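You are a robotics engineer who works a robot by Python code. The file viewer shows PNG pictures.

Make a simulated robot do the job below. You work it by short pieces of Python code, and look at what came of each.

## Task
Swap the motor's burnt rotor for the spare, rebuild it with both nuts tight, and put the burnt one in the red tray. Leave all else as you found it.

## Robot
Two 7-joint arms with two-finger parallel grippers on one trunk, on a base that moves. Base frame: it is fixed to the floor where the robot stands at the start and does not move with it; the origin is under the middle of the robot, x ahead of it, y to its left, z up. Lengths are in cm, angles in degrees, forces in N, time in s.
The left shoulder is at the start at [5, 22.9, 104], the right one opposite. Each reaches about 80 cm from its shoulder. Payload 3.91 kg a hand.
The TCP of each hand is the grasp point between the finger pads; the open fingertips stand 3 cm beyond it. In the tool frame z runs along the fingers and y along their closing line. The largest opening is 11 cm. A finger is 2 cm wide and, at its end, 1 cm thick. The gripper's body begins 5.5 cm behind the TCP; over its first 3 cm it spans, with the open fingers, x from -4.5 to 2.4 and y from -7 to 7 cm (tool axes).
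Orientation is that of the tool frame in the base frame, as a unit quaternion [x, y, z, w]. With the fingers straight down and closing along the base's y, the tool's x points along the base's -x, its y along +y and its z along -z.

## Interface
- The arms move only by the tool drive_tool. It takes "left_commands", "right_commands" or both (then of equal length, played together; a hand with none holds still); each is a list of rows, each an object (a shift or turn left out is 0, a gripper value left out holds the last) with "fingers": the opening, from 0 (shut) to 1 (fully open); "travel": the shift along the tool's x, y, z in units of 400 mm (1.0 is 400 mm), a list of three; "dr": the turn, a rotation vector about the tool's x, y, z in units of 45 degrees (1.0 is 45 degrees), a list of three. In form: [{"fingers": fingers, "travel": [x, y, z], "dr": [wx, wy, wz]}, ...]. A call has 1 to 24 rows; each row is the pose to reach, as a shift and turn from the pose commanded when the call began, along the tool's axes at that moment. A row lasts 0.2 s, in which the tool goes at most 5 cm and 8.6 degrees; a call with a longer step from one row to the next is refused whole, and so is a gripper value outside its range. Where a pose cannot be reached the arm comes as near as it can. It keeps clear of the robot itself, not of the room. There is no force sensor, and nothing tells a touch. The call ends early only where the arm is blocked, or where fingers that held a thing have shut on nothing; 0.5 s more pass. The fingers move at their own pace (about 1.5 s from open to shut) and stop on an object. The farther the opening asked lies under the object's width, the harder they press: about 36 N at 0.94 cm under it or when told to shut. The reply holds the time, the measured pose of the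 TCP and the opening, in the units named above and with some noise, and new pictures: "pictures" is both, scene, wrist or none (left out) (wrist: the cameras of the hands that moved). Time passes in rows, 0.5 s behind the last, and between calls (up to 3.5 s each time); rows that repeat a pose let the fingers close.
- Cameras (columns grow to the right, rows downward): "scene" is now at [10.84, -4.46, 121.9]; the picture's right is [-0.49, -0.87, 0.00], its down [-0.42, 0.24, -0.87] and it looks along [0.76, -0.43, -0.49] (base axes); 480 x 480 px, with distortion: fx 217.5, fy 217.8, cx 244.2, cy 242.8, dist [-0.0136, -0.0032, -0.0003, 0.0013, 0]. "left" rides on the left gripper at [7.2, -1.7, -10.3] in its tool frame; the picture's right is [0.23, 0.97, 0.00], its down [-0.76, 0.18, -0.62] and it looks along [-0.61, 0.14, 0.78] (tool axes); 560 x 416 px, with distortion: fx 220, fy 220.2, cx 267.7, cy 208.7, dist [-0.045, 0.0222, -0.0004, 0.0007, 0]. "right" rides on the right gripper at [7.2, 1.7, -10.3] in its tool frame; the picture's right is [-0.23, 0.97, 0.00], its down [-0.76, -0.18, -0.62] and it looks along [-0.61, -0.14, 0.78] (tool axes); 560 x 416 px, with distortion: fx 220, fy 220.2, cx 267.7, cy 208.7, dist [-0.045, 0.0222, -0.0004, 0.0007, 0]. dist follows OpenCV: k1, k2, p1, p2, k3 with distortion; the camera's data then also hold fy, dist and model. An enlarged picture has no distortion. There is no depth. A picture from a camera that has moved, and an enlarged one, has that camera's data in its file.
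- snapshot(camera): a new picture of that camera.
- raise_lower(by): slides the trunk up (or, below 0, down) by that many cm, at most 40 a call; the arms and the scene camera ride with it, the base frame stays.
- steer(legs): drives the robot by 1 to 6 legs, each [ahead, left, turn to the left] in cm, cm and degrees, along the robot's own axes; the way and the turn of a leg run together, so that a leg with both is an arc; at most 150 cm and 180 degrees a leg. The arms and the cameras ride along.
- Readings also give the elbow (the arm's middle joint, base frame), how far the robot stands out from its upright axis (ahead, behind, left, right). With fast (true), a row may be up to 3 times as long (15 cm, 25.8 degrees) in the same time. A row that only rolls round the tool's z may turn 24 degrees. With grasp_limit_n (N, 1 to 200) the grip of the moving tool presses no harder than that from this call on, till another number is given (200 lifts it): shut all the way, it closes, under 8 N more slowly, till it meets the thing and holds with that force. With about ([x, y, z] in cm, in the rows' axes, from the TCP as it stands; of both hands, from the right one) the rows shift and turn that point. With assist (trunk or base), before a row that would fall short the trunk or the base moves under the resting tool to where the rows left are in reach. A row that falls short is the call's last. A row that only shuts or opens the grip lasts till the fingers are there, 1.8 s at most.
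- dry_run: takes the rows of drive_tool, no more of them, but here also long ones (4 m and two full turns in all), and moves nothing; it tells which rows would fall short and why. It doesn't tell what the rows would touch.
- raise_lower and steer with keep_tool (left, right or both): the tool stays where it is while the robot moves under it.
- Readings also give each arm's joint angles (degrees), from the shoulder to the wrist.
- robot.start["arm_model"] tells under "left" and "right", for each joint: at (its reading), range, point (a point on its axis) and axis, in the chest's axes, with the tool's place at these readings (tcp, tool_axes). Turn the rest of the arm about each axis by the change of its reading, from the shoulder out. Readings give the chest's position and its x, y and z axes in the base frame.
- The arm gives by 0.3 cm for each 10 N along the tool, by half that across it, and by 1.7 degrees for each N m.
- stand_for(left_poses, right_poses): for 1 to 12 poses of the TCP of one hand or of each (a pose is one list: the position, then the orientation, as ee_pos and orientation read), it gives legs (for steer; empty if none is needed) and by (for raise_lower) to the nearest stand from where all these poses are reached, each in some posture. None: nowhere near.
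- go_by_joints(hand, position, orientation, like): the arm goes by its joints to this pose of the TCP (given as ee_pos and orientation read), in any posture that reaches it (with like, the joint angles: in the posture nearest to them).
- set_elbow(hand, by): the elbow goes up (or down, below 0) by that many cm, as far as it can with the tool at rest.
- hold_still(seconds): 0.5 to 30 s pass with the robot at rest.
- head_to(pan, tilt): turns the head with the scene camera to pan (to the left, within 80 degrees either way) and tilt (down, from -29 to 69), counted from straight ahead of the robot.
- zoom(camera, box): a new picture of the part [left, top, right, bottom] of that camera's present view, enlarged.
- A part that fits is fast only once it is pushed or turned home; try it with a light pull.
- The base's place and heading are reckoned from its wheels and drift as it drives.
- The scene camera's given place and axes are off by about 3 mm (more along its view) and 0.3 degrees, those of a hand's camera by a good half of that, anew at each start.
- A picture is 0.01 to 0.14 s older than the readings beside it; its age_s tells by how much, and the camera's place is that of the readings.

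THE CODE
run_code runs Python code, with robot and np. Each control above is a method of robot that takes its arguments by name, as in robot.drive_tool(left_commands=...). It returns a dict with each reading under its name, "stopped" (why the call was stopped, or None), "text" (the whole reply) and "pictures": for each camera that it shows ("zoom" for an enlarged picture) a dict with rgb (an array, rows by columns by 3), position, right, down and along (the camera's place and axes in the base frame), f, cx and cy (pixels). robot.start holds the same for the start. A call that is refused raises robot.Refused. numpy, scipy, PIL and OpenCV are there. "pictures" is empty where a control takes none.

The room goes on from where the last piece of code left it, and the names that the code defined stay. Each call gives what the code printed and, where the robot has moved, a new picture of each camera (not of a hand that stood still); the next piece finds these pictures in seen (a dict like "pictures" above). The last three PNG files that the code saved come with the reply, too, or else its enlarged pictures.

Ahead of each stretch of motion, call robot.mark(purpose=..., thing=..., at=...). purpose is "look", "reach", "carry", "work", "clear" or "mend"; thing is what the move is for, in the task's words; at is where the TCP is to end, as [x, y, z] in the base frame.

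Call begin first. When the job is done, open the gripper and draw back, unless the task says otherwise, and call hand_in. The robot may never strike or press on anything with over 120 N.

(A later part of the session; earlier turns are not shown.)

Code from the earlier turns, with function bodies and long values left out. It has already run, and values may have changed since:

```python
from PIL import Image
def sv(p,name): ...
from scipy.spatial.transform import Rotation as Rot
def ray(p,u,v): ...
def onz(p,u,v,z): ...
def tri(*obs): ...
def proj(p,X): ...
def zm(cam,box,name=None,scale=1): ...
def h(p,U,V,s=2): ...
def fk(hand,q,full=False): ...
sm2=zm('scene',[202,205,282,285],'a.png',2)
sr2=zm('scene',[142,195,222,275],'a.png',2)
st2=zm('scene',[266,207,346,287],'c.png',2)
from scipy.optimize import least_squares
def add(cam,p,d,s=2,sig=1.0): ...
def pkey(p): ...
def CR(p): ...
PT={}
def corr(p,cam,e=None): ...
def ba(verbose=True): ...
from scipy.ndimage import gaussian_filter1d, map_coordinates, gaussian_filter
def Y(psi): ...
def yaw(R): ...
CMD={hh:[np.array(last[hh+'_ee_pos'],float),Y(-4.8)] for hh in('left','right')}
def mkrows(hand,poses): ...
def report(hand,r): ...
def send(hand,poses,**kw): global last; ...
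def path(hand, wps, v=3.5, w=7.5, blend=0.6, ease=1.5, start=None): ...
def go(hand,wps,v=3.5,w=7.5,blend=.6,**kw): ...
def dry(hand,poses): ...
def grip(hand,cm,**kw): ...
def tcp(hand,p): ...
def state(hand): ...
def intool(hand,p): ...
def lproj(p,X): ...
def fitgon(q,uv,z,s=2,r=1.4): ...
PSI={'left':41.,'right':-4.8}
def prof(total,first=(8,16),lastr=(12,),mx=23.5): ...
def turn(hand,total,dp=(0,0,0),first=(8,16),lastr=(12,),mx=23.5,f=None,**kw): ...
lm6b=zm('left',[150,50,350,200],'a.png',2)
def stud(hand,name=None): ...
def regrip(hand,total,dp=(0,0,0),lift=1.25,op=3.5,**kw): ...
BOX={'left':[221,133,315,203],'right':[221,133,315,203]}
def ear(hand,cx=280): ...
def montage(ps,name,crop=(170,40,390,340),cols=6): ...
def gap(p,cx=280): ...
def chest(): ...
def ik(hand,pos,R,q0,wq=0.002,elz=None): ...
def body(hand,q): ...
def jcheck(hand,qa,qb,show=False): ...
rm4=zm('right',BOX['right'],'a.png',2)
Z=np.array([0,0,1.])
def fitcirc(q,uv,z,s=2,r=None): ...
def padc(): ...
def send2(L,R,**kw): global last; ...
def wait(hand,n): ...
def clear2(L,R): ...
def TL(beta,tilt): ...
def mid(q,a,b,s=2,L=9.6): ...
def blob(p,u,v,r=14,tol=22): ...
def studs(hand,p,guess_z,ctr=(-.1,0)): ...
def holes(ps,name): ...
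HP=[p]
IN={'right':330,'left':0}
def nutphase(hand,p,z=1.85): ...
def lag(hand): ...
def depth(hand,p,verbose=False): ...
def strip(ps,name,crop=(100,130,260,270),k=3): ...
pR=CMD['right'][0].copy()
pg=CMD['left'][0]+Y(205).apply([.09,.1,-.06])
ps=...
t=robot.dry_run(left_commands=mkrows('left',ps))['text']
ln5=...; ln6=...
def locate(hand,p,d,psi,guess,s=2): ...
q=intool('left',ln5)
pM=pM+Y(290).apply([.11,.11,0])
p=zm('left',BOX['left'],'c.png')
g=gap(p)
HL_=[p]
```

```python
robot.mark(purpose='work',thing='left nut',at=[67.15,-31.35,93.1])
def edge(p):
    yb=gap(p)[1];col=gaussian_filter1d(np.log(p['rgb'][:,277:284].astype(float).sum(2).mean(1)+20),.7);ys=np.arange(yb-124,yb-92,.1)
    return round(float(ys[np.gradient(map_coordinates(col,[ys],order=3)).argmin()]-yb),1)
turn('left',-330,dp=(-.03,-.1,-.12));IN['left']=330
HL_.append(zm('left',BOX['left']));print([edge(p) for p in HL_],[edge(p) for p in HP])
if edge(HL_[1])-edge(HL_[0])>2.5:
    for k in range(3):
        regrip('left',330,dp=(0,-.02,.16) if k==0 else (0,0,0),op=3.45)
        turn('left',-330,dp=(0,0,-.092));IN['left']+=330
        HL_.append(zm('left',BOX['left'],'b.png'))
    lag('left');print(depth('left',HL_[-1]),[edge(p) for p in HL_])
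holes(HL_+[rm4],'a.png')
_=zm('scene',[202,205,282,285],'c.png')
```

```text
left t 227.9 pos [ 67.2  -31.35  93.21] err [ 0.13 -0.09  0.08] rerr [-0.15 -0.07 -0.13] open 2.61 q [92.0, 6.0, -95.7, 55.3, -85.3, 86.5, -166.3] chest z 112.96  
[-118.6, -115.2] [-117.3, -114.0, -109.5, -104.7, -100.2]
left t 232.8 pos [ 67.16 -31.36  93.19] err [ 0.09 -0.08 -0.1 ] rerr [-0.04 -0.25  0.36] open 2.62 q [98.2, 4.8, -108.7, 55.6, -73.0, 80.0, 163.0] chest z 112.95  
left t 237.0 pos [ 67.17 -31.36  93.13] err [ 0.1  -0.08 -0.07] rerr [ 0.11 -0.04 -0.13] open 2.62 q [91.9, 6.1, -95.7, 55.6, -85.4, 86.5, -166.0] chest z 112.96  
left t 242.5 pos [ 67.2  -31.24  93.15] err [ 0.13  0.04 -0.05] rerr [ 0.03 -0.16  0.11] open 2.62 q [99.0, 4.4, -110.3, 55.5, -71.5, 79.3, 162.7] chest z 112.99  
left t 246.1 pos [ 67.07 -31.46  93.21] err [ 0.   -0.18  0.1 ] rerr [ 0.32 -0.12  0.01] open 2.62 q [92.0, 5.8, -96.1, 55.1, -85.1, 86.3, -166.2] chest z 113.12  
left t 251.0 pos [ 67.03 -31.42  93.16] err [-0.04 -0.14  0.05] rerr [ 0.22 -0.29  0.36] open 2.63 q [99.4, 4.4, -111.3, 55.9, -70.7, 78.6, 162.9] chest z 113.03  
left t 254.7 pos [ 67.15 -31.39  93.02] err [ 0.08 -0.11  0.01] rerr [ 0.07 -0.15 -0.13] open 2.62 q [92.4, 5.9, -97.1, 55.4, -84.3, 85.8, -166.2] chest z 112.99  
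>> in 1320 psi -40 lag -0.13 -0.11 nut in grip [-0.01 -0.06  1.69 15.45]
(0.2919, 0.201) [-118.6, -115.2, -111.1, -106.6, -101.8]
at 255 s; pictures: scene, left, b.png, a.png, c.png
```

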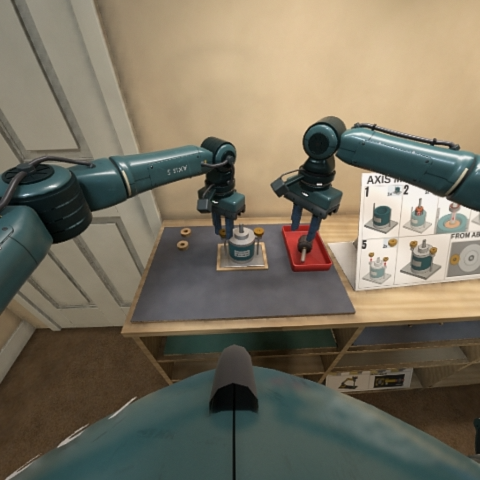

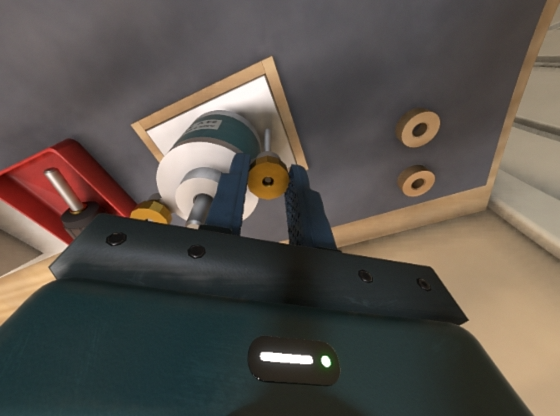

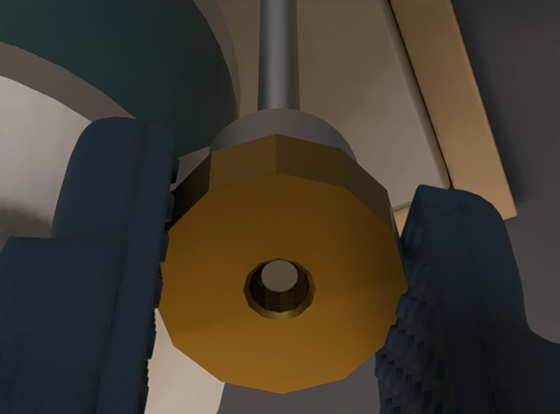

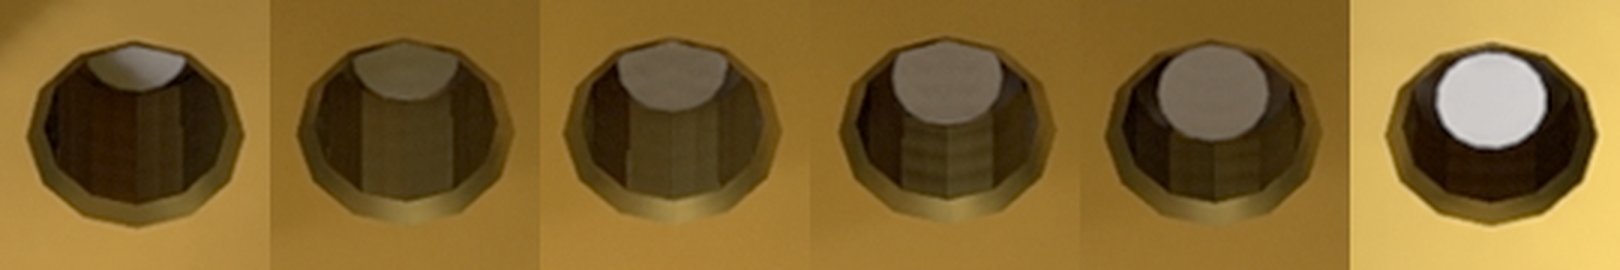

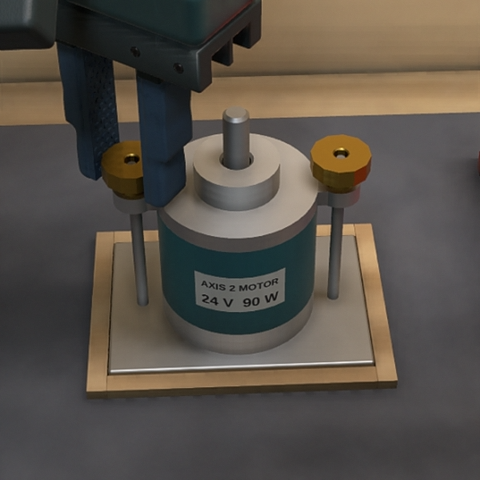

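```python
regrip('left',300,dp=(0,0,.03),op=3.45);l0,x0,p=lag('left');TL_=[p]
turn('left',-150,dp=(0,0,-.04),lastr=(12,7,5));IN['left']+=150;l,x,p=lag('left');TL_.append(p);print(depth('left',p))
while l<.6 and abs((x[3]-x0[3]+15)%30-15)<2.5 and PSI['left']>55:
    turn('left',-15,first=(5,),lastr=(5,),mx=5);IN['left']+=15;l,x,p=lag('left');TL_.append(p);print(depth('left',p))
sv(p,'b.png');_=zm('scene',[202,205,282,285],'c.png',2)
```

```text
left t 259.3 pos [ 67.15 -31.44  93.05] err [ 0.08 -0.16  0.01] rerr [-0.25 -0.06  0.02] open 2.62 q [99.0, 4.5, -110.5, 55.6, -71.1, 79.0, 132.5] chest z 113.05  
>> in 1320 psi 260 lag 0.02 -0.03 nut in grip [ 0.01 -0.05  1.81 15.26]
left t 261.7 pos [ 67.15 -31.36  93.02] err [ 0.08 -0.08  0.02] rerr [0.13 0.19 0.52] open 2.62 q [94.6, 5.5, -101.4, 55.1, -79.9, 83.9, -16.0] chest z 113.05  
>> in 1470 psi 110 lag 0.52 0.56 nut in grip [ 0.03 -0.05  1.77 14.34]
(0.2557, 0.202)
left t 262.6 pos [ 67.17 -31.39  93.02] err [ 0.1  -0.11  0.02] rerr [0.24 0.09 1.  ] open 2.66 q [94.2, 5.5, -100.7, 55.1, -80.6, 84.2, -30.6] chest z 113.05  
>> in 1485 psi 95 lag 1.0 0.98 nut in grip [-0.   -0.05  1.77  8.48]
(0.2563, 0.202)
at 263 s; pictures: scene, left, b.png, c.png
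```

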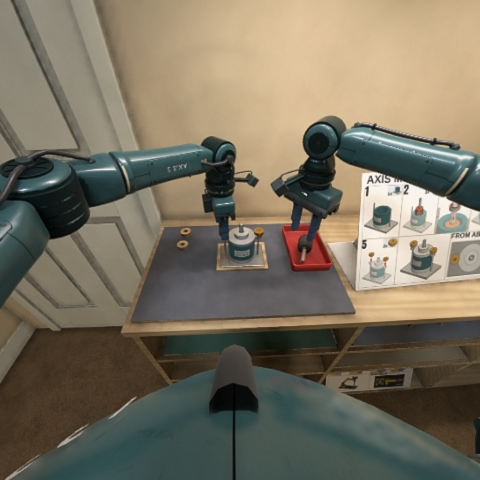

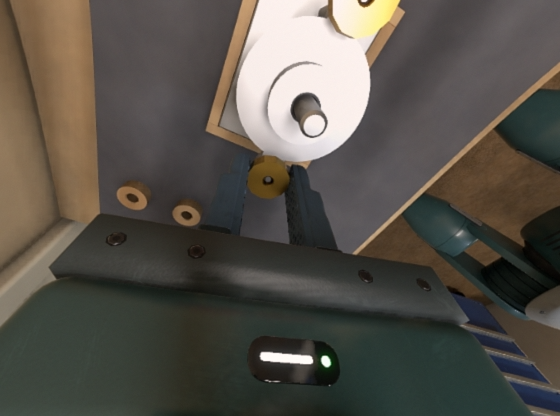

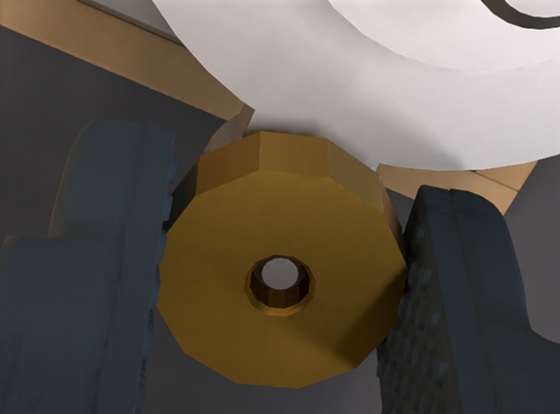

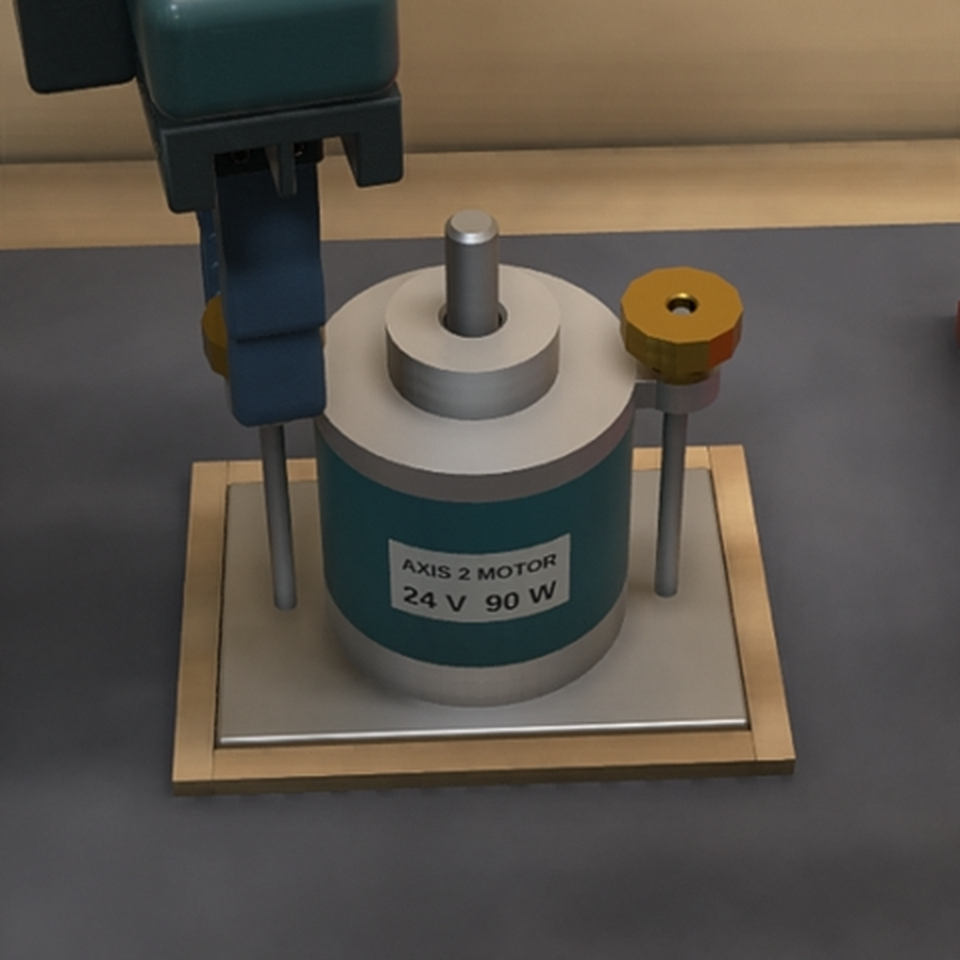

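```python
turn('left',-8,first=(4,),lastr=(4,),mx=4);IN['left']+=8;l,x,p=lag('left');sv(p,'b.png')
```

```text
left t 263.1 pos [ 67.17 -31.4   93.02] err [ 0.1  -0.12  0.02] rerr [0.17 0.16 0.57] open 2.67 q [94.1, 5.5, -100.4, 55.1, -81.0, 84.4, -38.8] chest z 113.06  
>> in 1493 psi 87 lag 0.57 0.51 nut in grip [-0.03 -0.05  1.81 29.8 ]
at 263 s; pictures: scene, left, b.png
```

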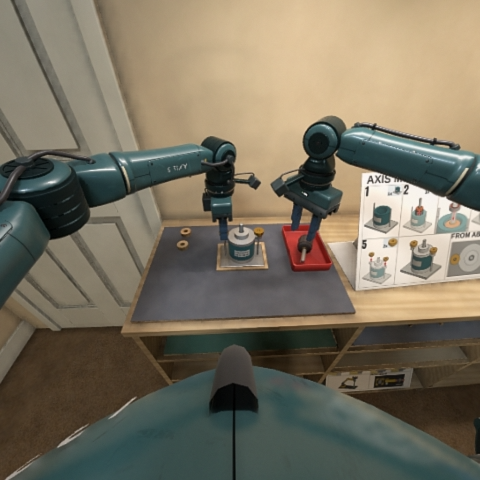

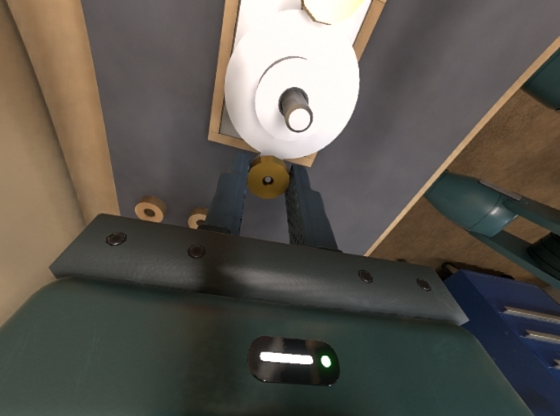

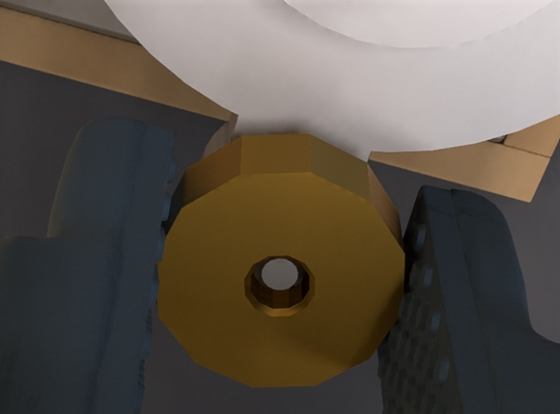

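```python
robot.mark(purpose='clear',thing='left nut',at=[55,-13,101])
pL=CMD['left'][0].copy();grip('left',4.2)
Lp=path('left',[(pL+4*Z,None,None,2),([55,-13,101],None,None)])
pR2=pR+[0,0,.02]
Rp=wait('right',5)+path('right',[(pR2+3.5*Z,Y(-60),None,3),(pR2+1.3*Z,None,None,1.8),(pR2,None,None,.8)])
clear2(Lp,Rp)
robot.mark(purpose='reach',thing='right nut',at=[66.3,-40.9,93.1])
send2(Lp,Rp);grip('right',0)
l0,x0,p=lag('right')
robot.mark(purpose='work',thing='right nut',at=[66.3,-40.9,93.1])
turn('right',-42,first=(5,),lastr=(5,4),mx=7);IN['right']+=42;l,x,p=lag('right');print(depth('right',p))
sv(p,'b.png');_=zm('scene',[202,205,282,285],'c.png',2)
```

```text
left t 263.7 pos [ 67.17 -31.4   93.02] err [ 0.1  -0.12  0.02] rerr [ 0.24 -0.09  0.08] open 4.18 q [94.1, 5.5, -100.3, 55.1, -81.0, 84.4, -39.4] chest z 113.05  
14 rows; hands apart [ 3.  3.  4.  5.  4.  5.  6.  6.  7.  9. 11. 11. 11. 11.] card 9.6
left t 266.8 pos [ 55.13 -13.   101.04] err [0.13 0.   0.04] rerr [ 0.24 -0.09 -0.08] open 4.18 q [107.5, 47.9, -98.9, 107.4, -77.7, 90.7, -29.5] chest z 113.05  
right t 266.8 pos [ 66.21 -40.88  93.25] err [-0.09 -0.04  0.12] rerr [0.   0.   0.25] open 3.85 q [87.7, 13.0, -87.4, 61.6, 87.0, -90.7, 103.5] chest z 113.05  
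right t 267.6 pos [ 66.23 -40.87  93.22] err [-0.07 -0.03  0.09] rerr [ 0.04 -0.16  0.25] open 2.62 q [87.7, 13.0, -87.4, 61.6, 87.0, -90.6, 103.5] chest z 113.05  
>> in 1440 psi -60 lag 0.25 0.32 nut in grip [-0.1   0.05  1.87 13.67]
right t 269.4 pos [ 66.25 -40.87  93.22] err [-0.05 -0.03  0.09] rerr [-0.07  0.09  0.8 ] open 2.68 q [88.1, 12.7, -88.1, 61.1, 87.6, -90.5, 144.7] chest z 113.01  
>> in 1482 psi -102 lag 0.8 0.88 nut in grip [-0.1   0.04  1.86  5.91]
(0.2576, 0.203)
at 269 s; pictures: scene, right, left, b.png, c.png
```

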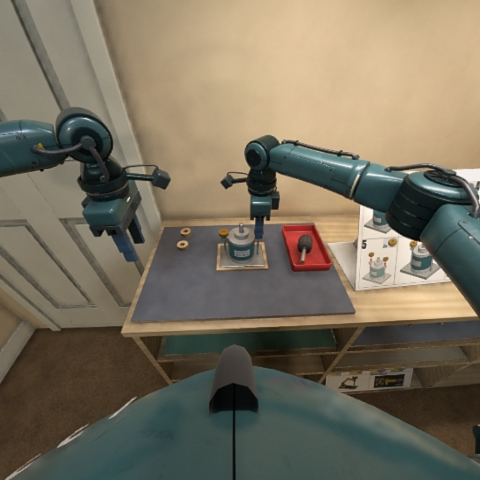

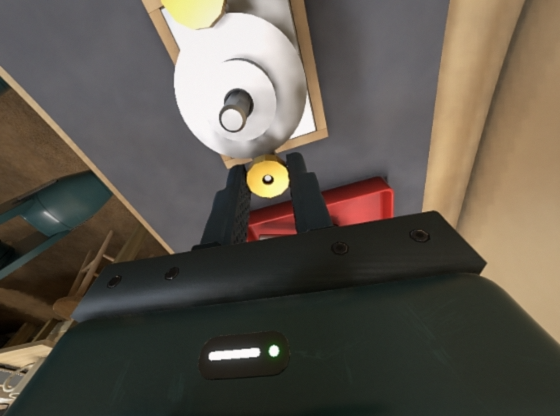

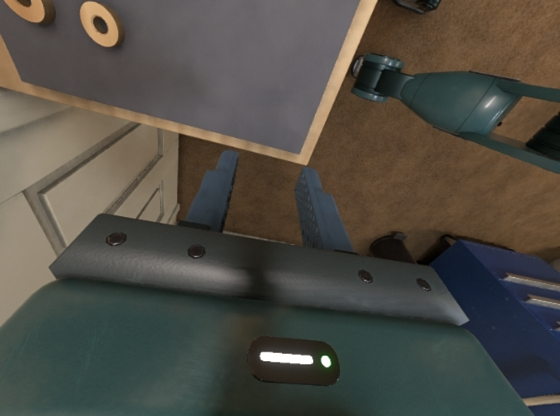

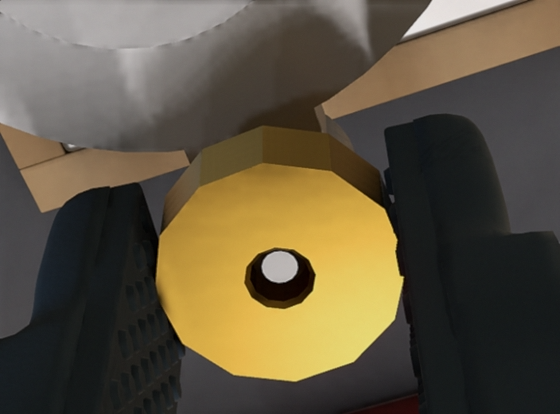

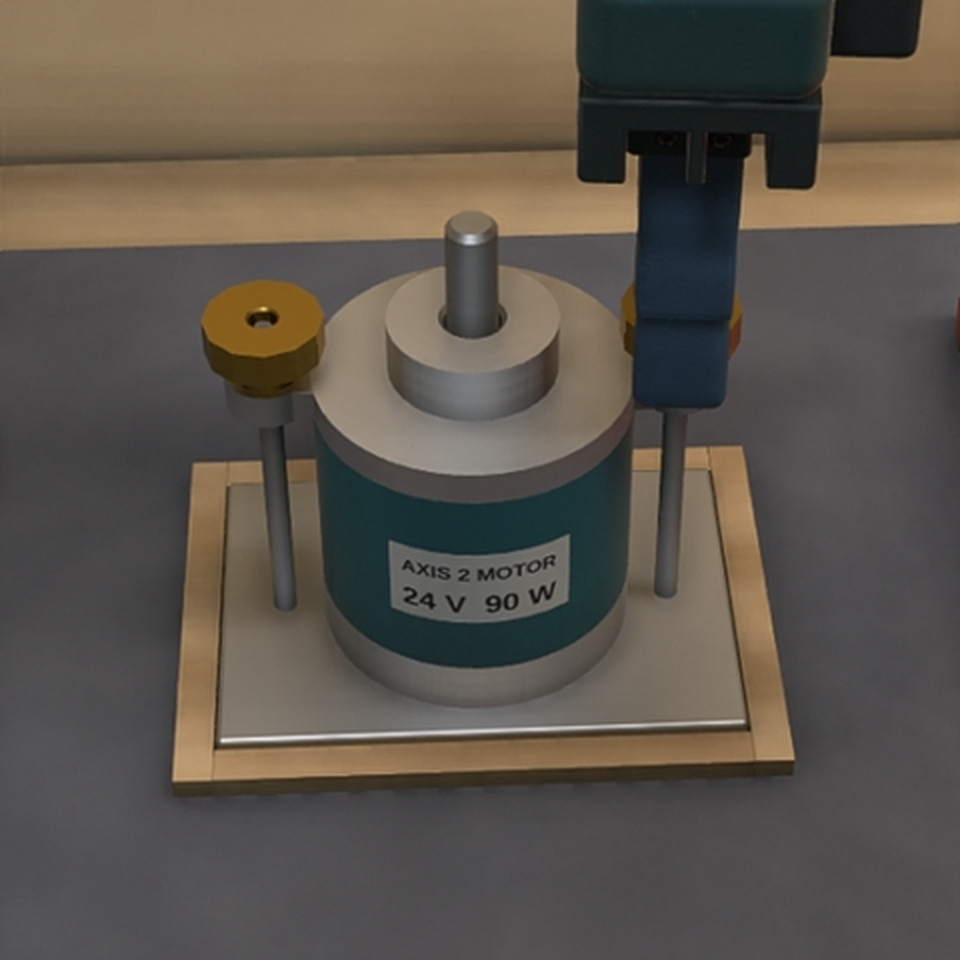

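```python
robot.mark(purpose='clear',thing='right nut',at=[48,-50,103])
pR=CMD['right'][0].copy();grip('right',4.2)
go('right',[(pR+4*Z,None,None,2),([48,-50,103],None,7)])
f1=zm('scene',[202,205,282,285]);f2=zm('scene',[266,207,346,287]);f3=zm('scene',[142,195,222,275])
Image.fromarray(np.hstack([sm2['rgb'],f1['rgb']])).resize((1600,800),Image.LANCZOS).save('a.png')
Image.fromarray(np.vstack([np.hstack([st2['rgb'],f2['rgb']]),np.hstack([sr2['rgb'],f3['rgb']])])).save('b.png')
```

```text
right t 270.4 pos [ 66.26 -40.88  93.22] err [-0.04 -0.04  0.09] rerr [-0.16  0.02 -0.02] open 4.17 q [88.1, 12.8, -88.1, 61.1, 87.6, -90.6, 145.5] chest z 113.01  
right t 272.8 pos [ 47.93 -50.07 102.84] err [-0.07 -0.07 -0.16] rerr [ 0.07 -0.09  0.14] open 7.0 q [95.7, 47.0, -79.4, 115.1, 99.9, -101.5, 166.5] chest z 113.04
at 273 s; pictures: scene, right, a.png, b.png
```

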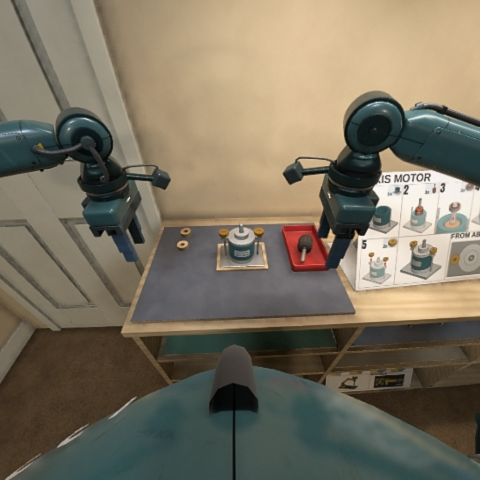

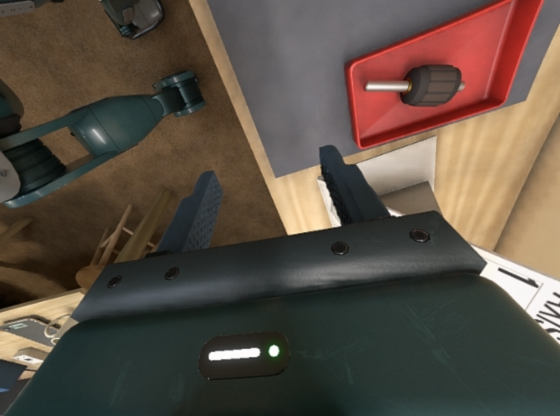

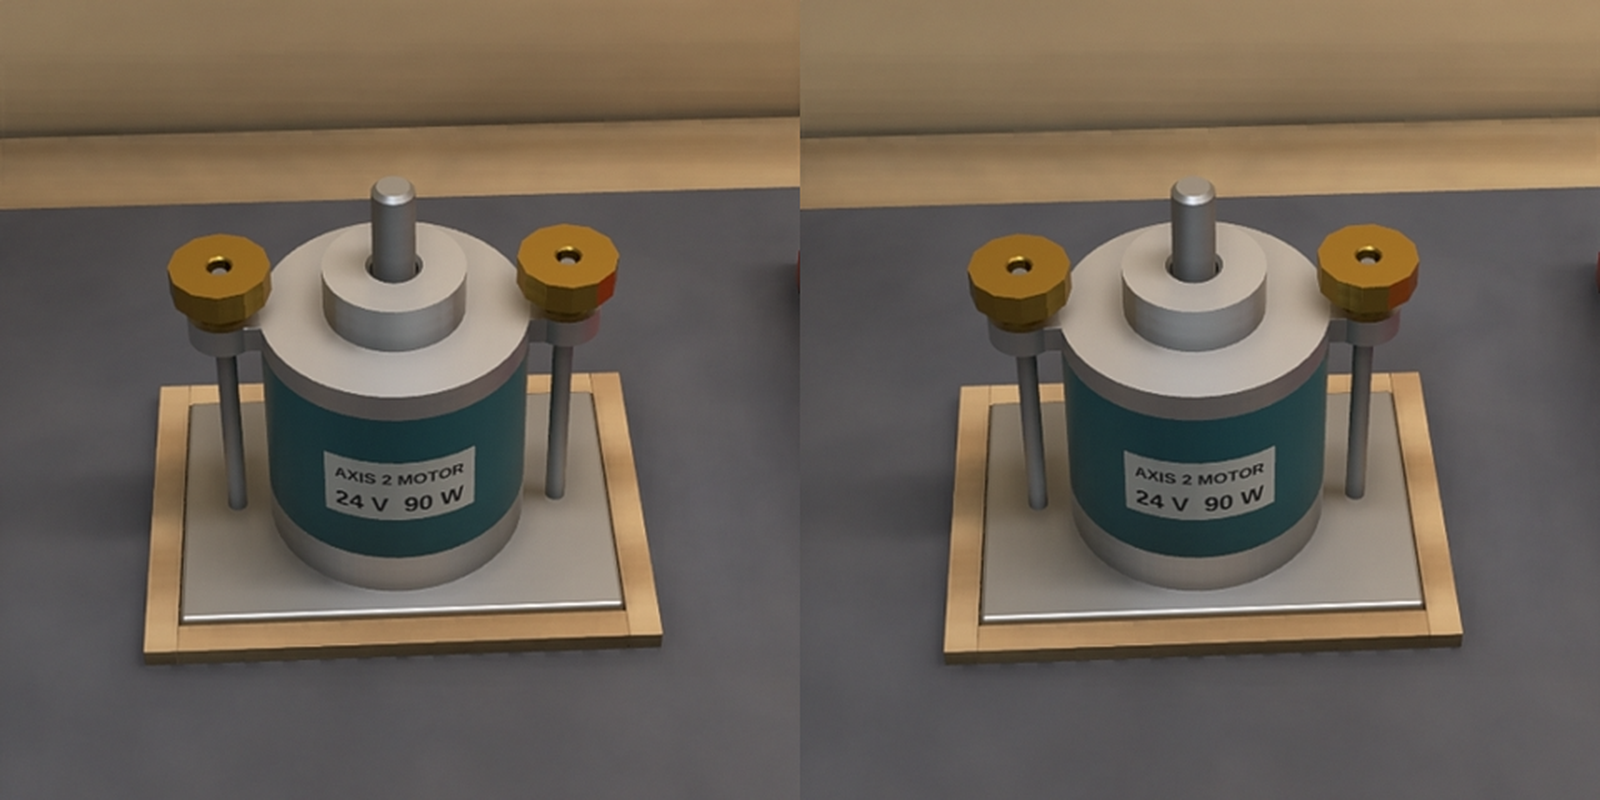

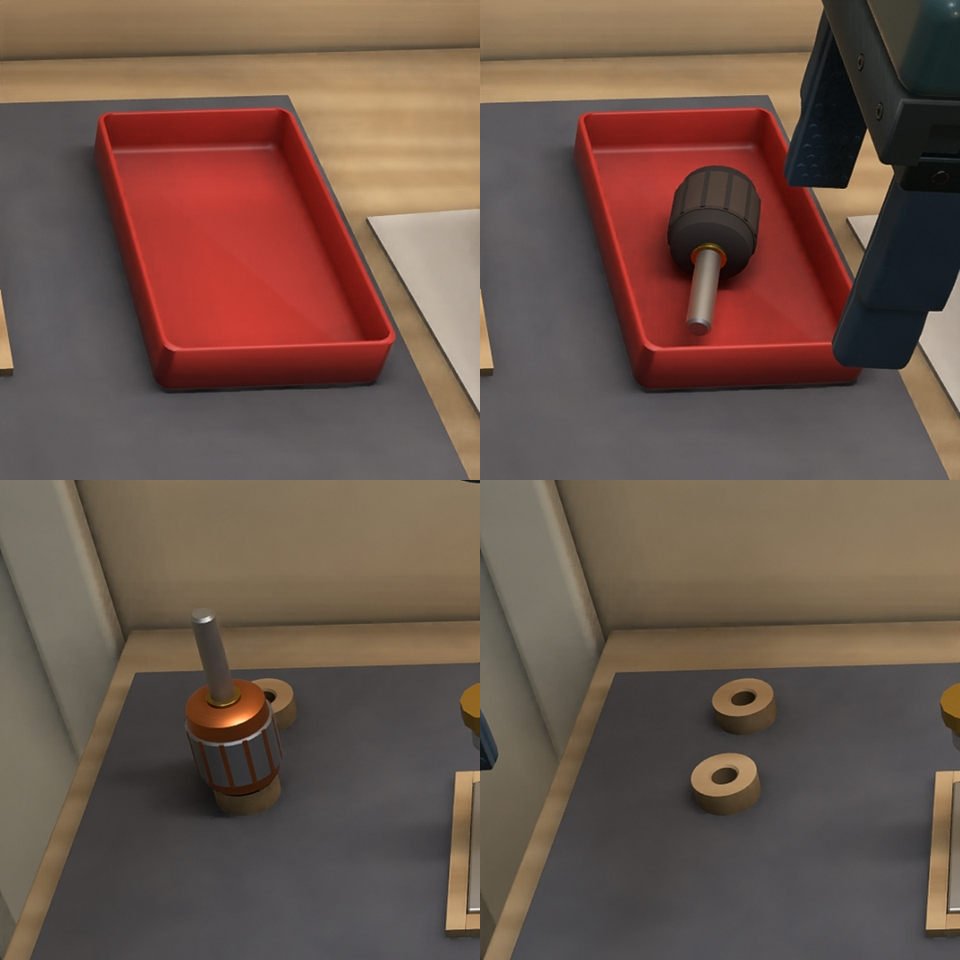

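Request:
hand_in()

```text
Handed in.
```

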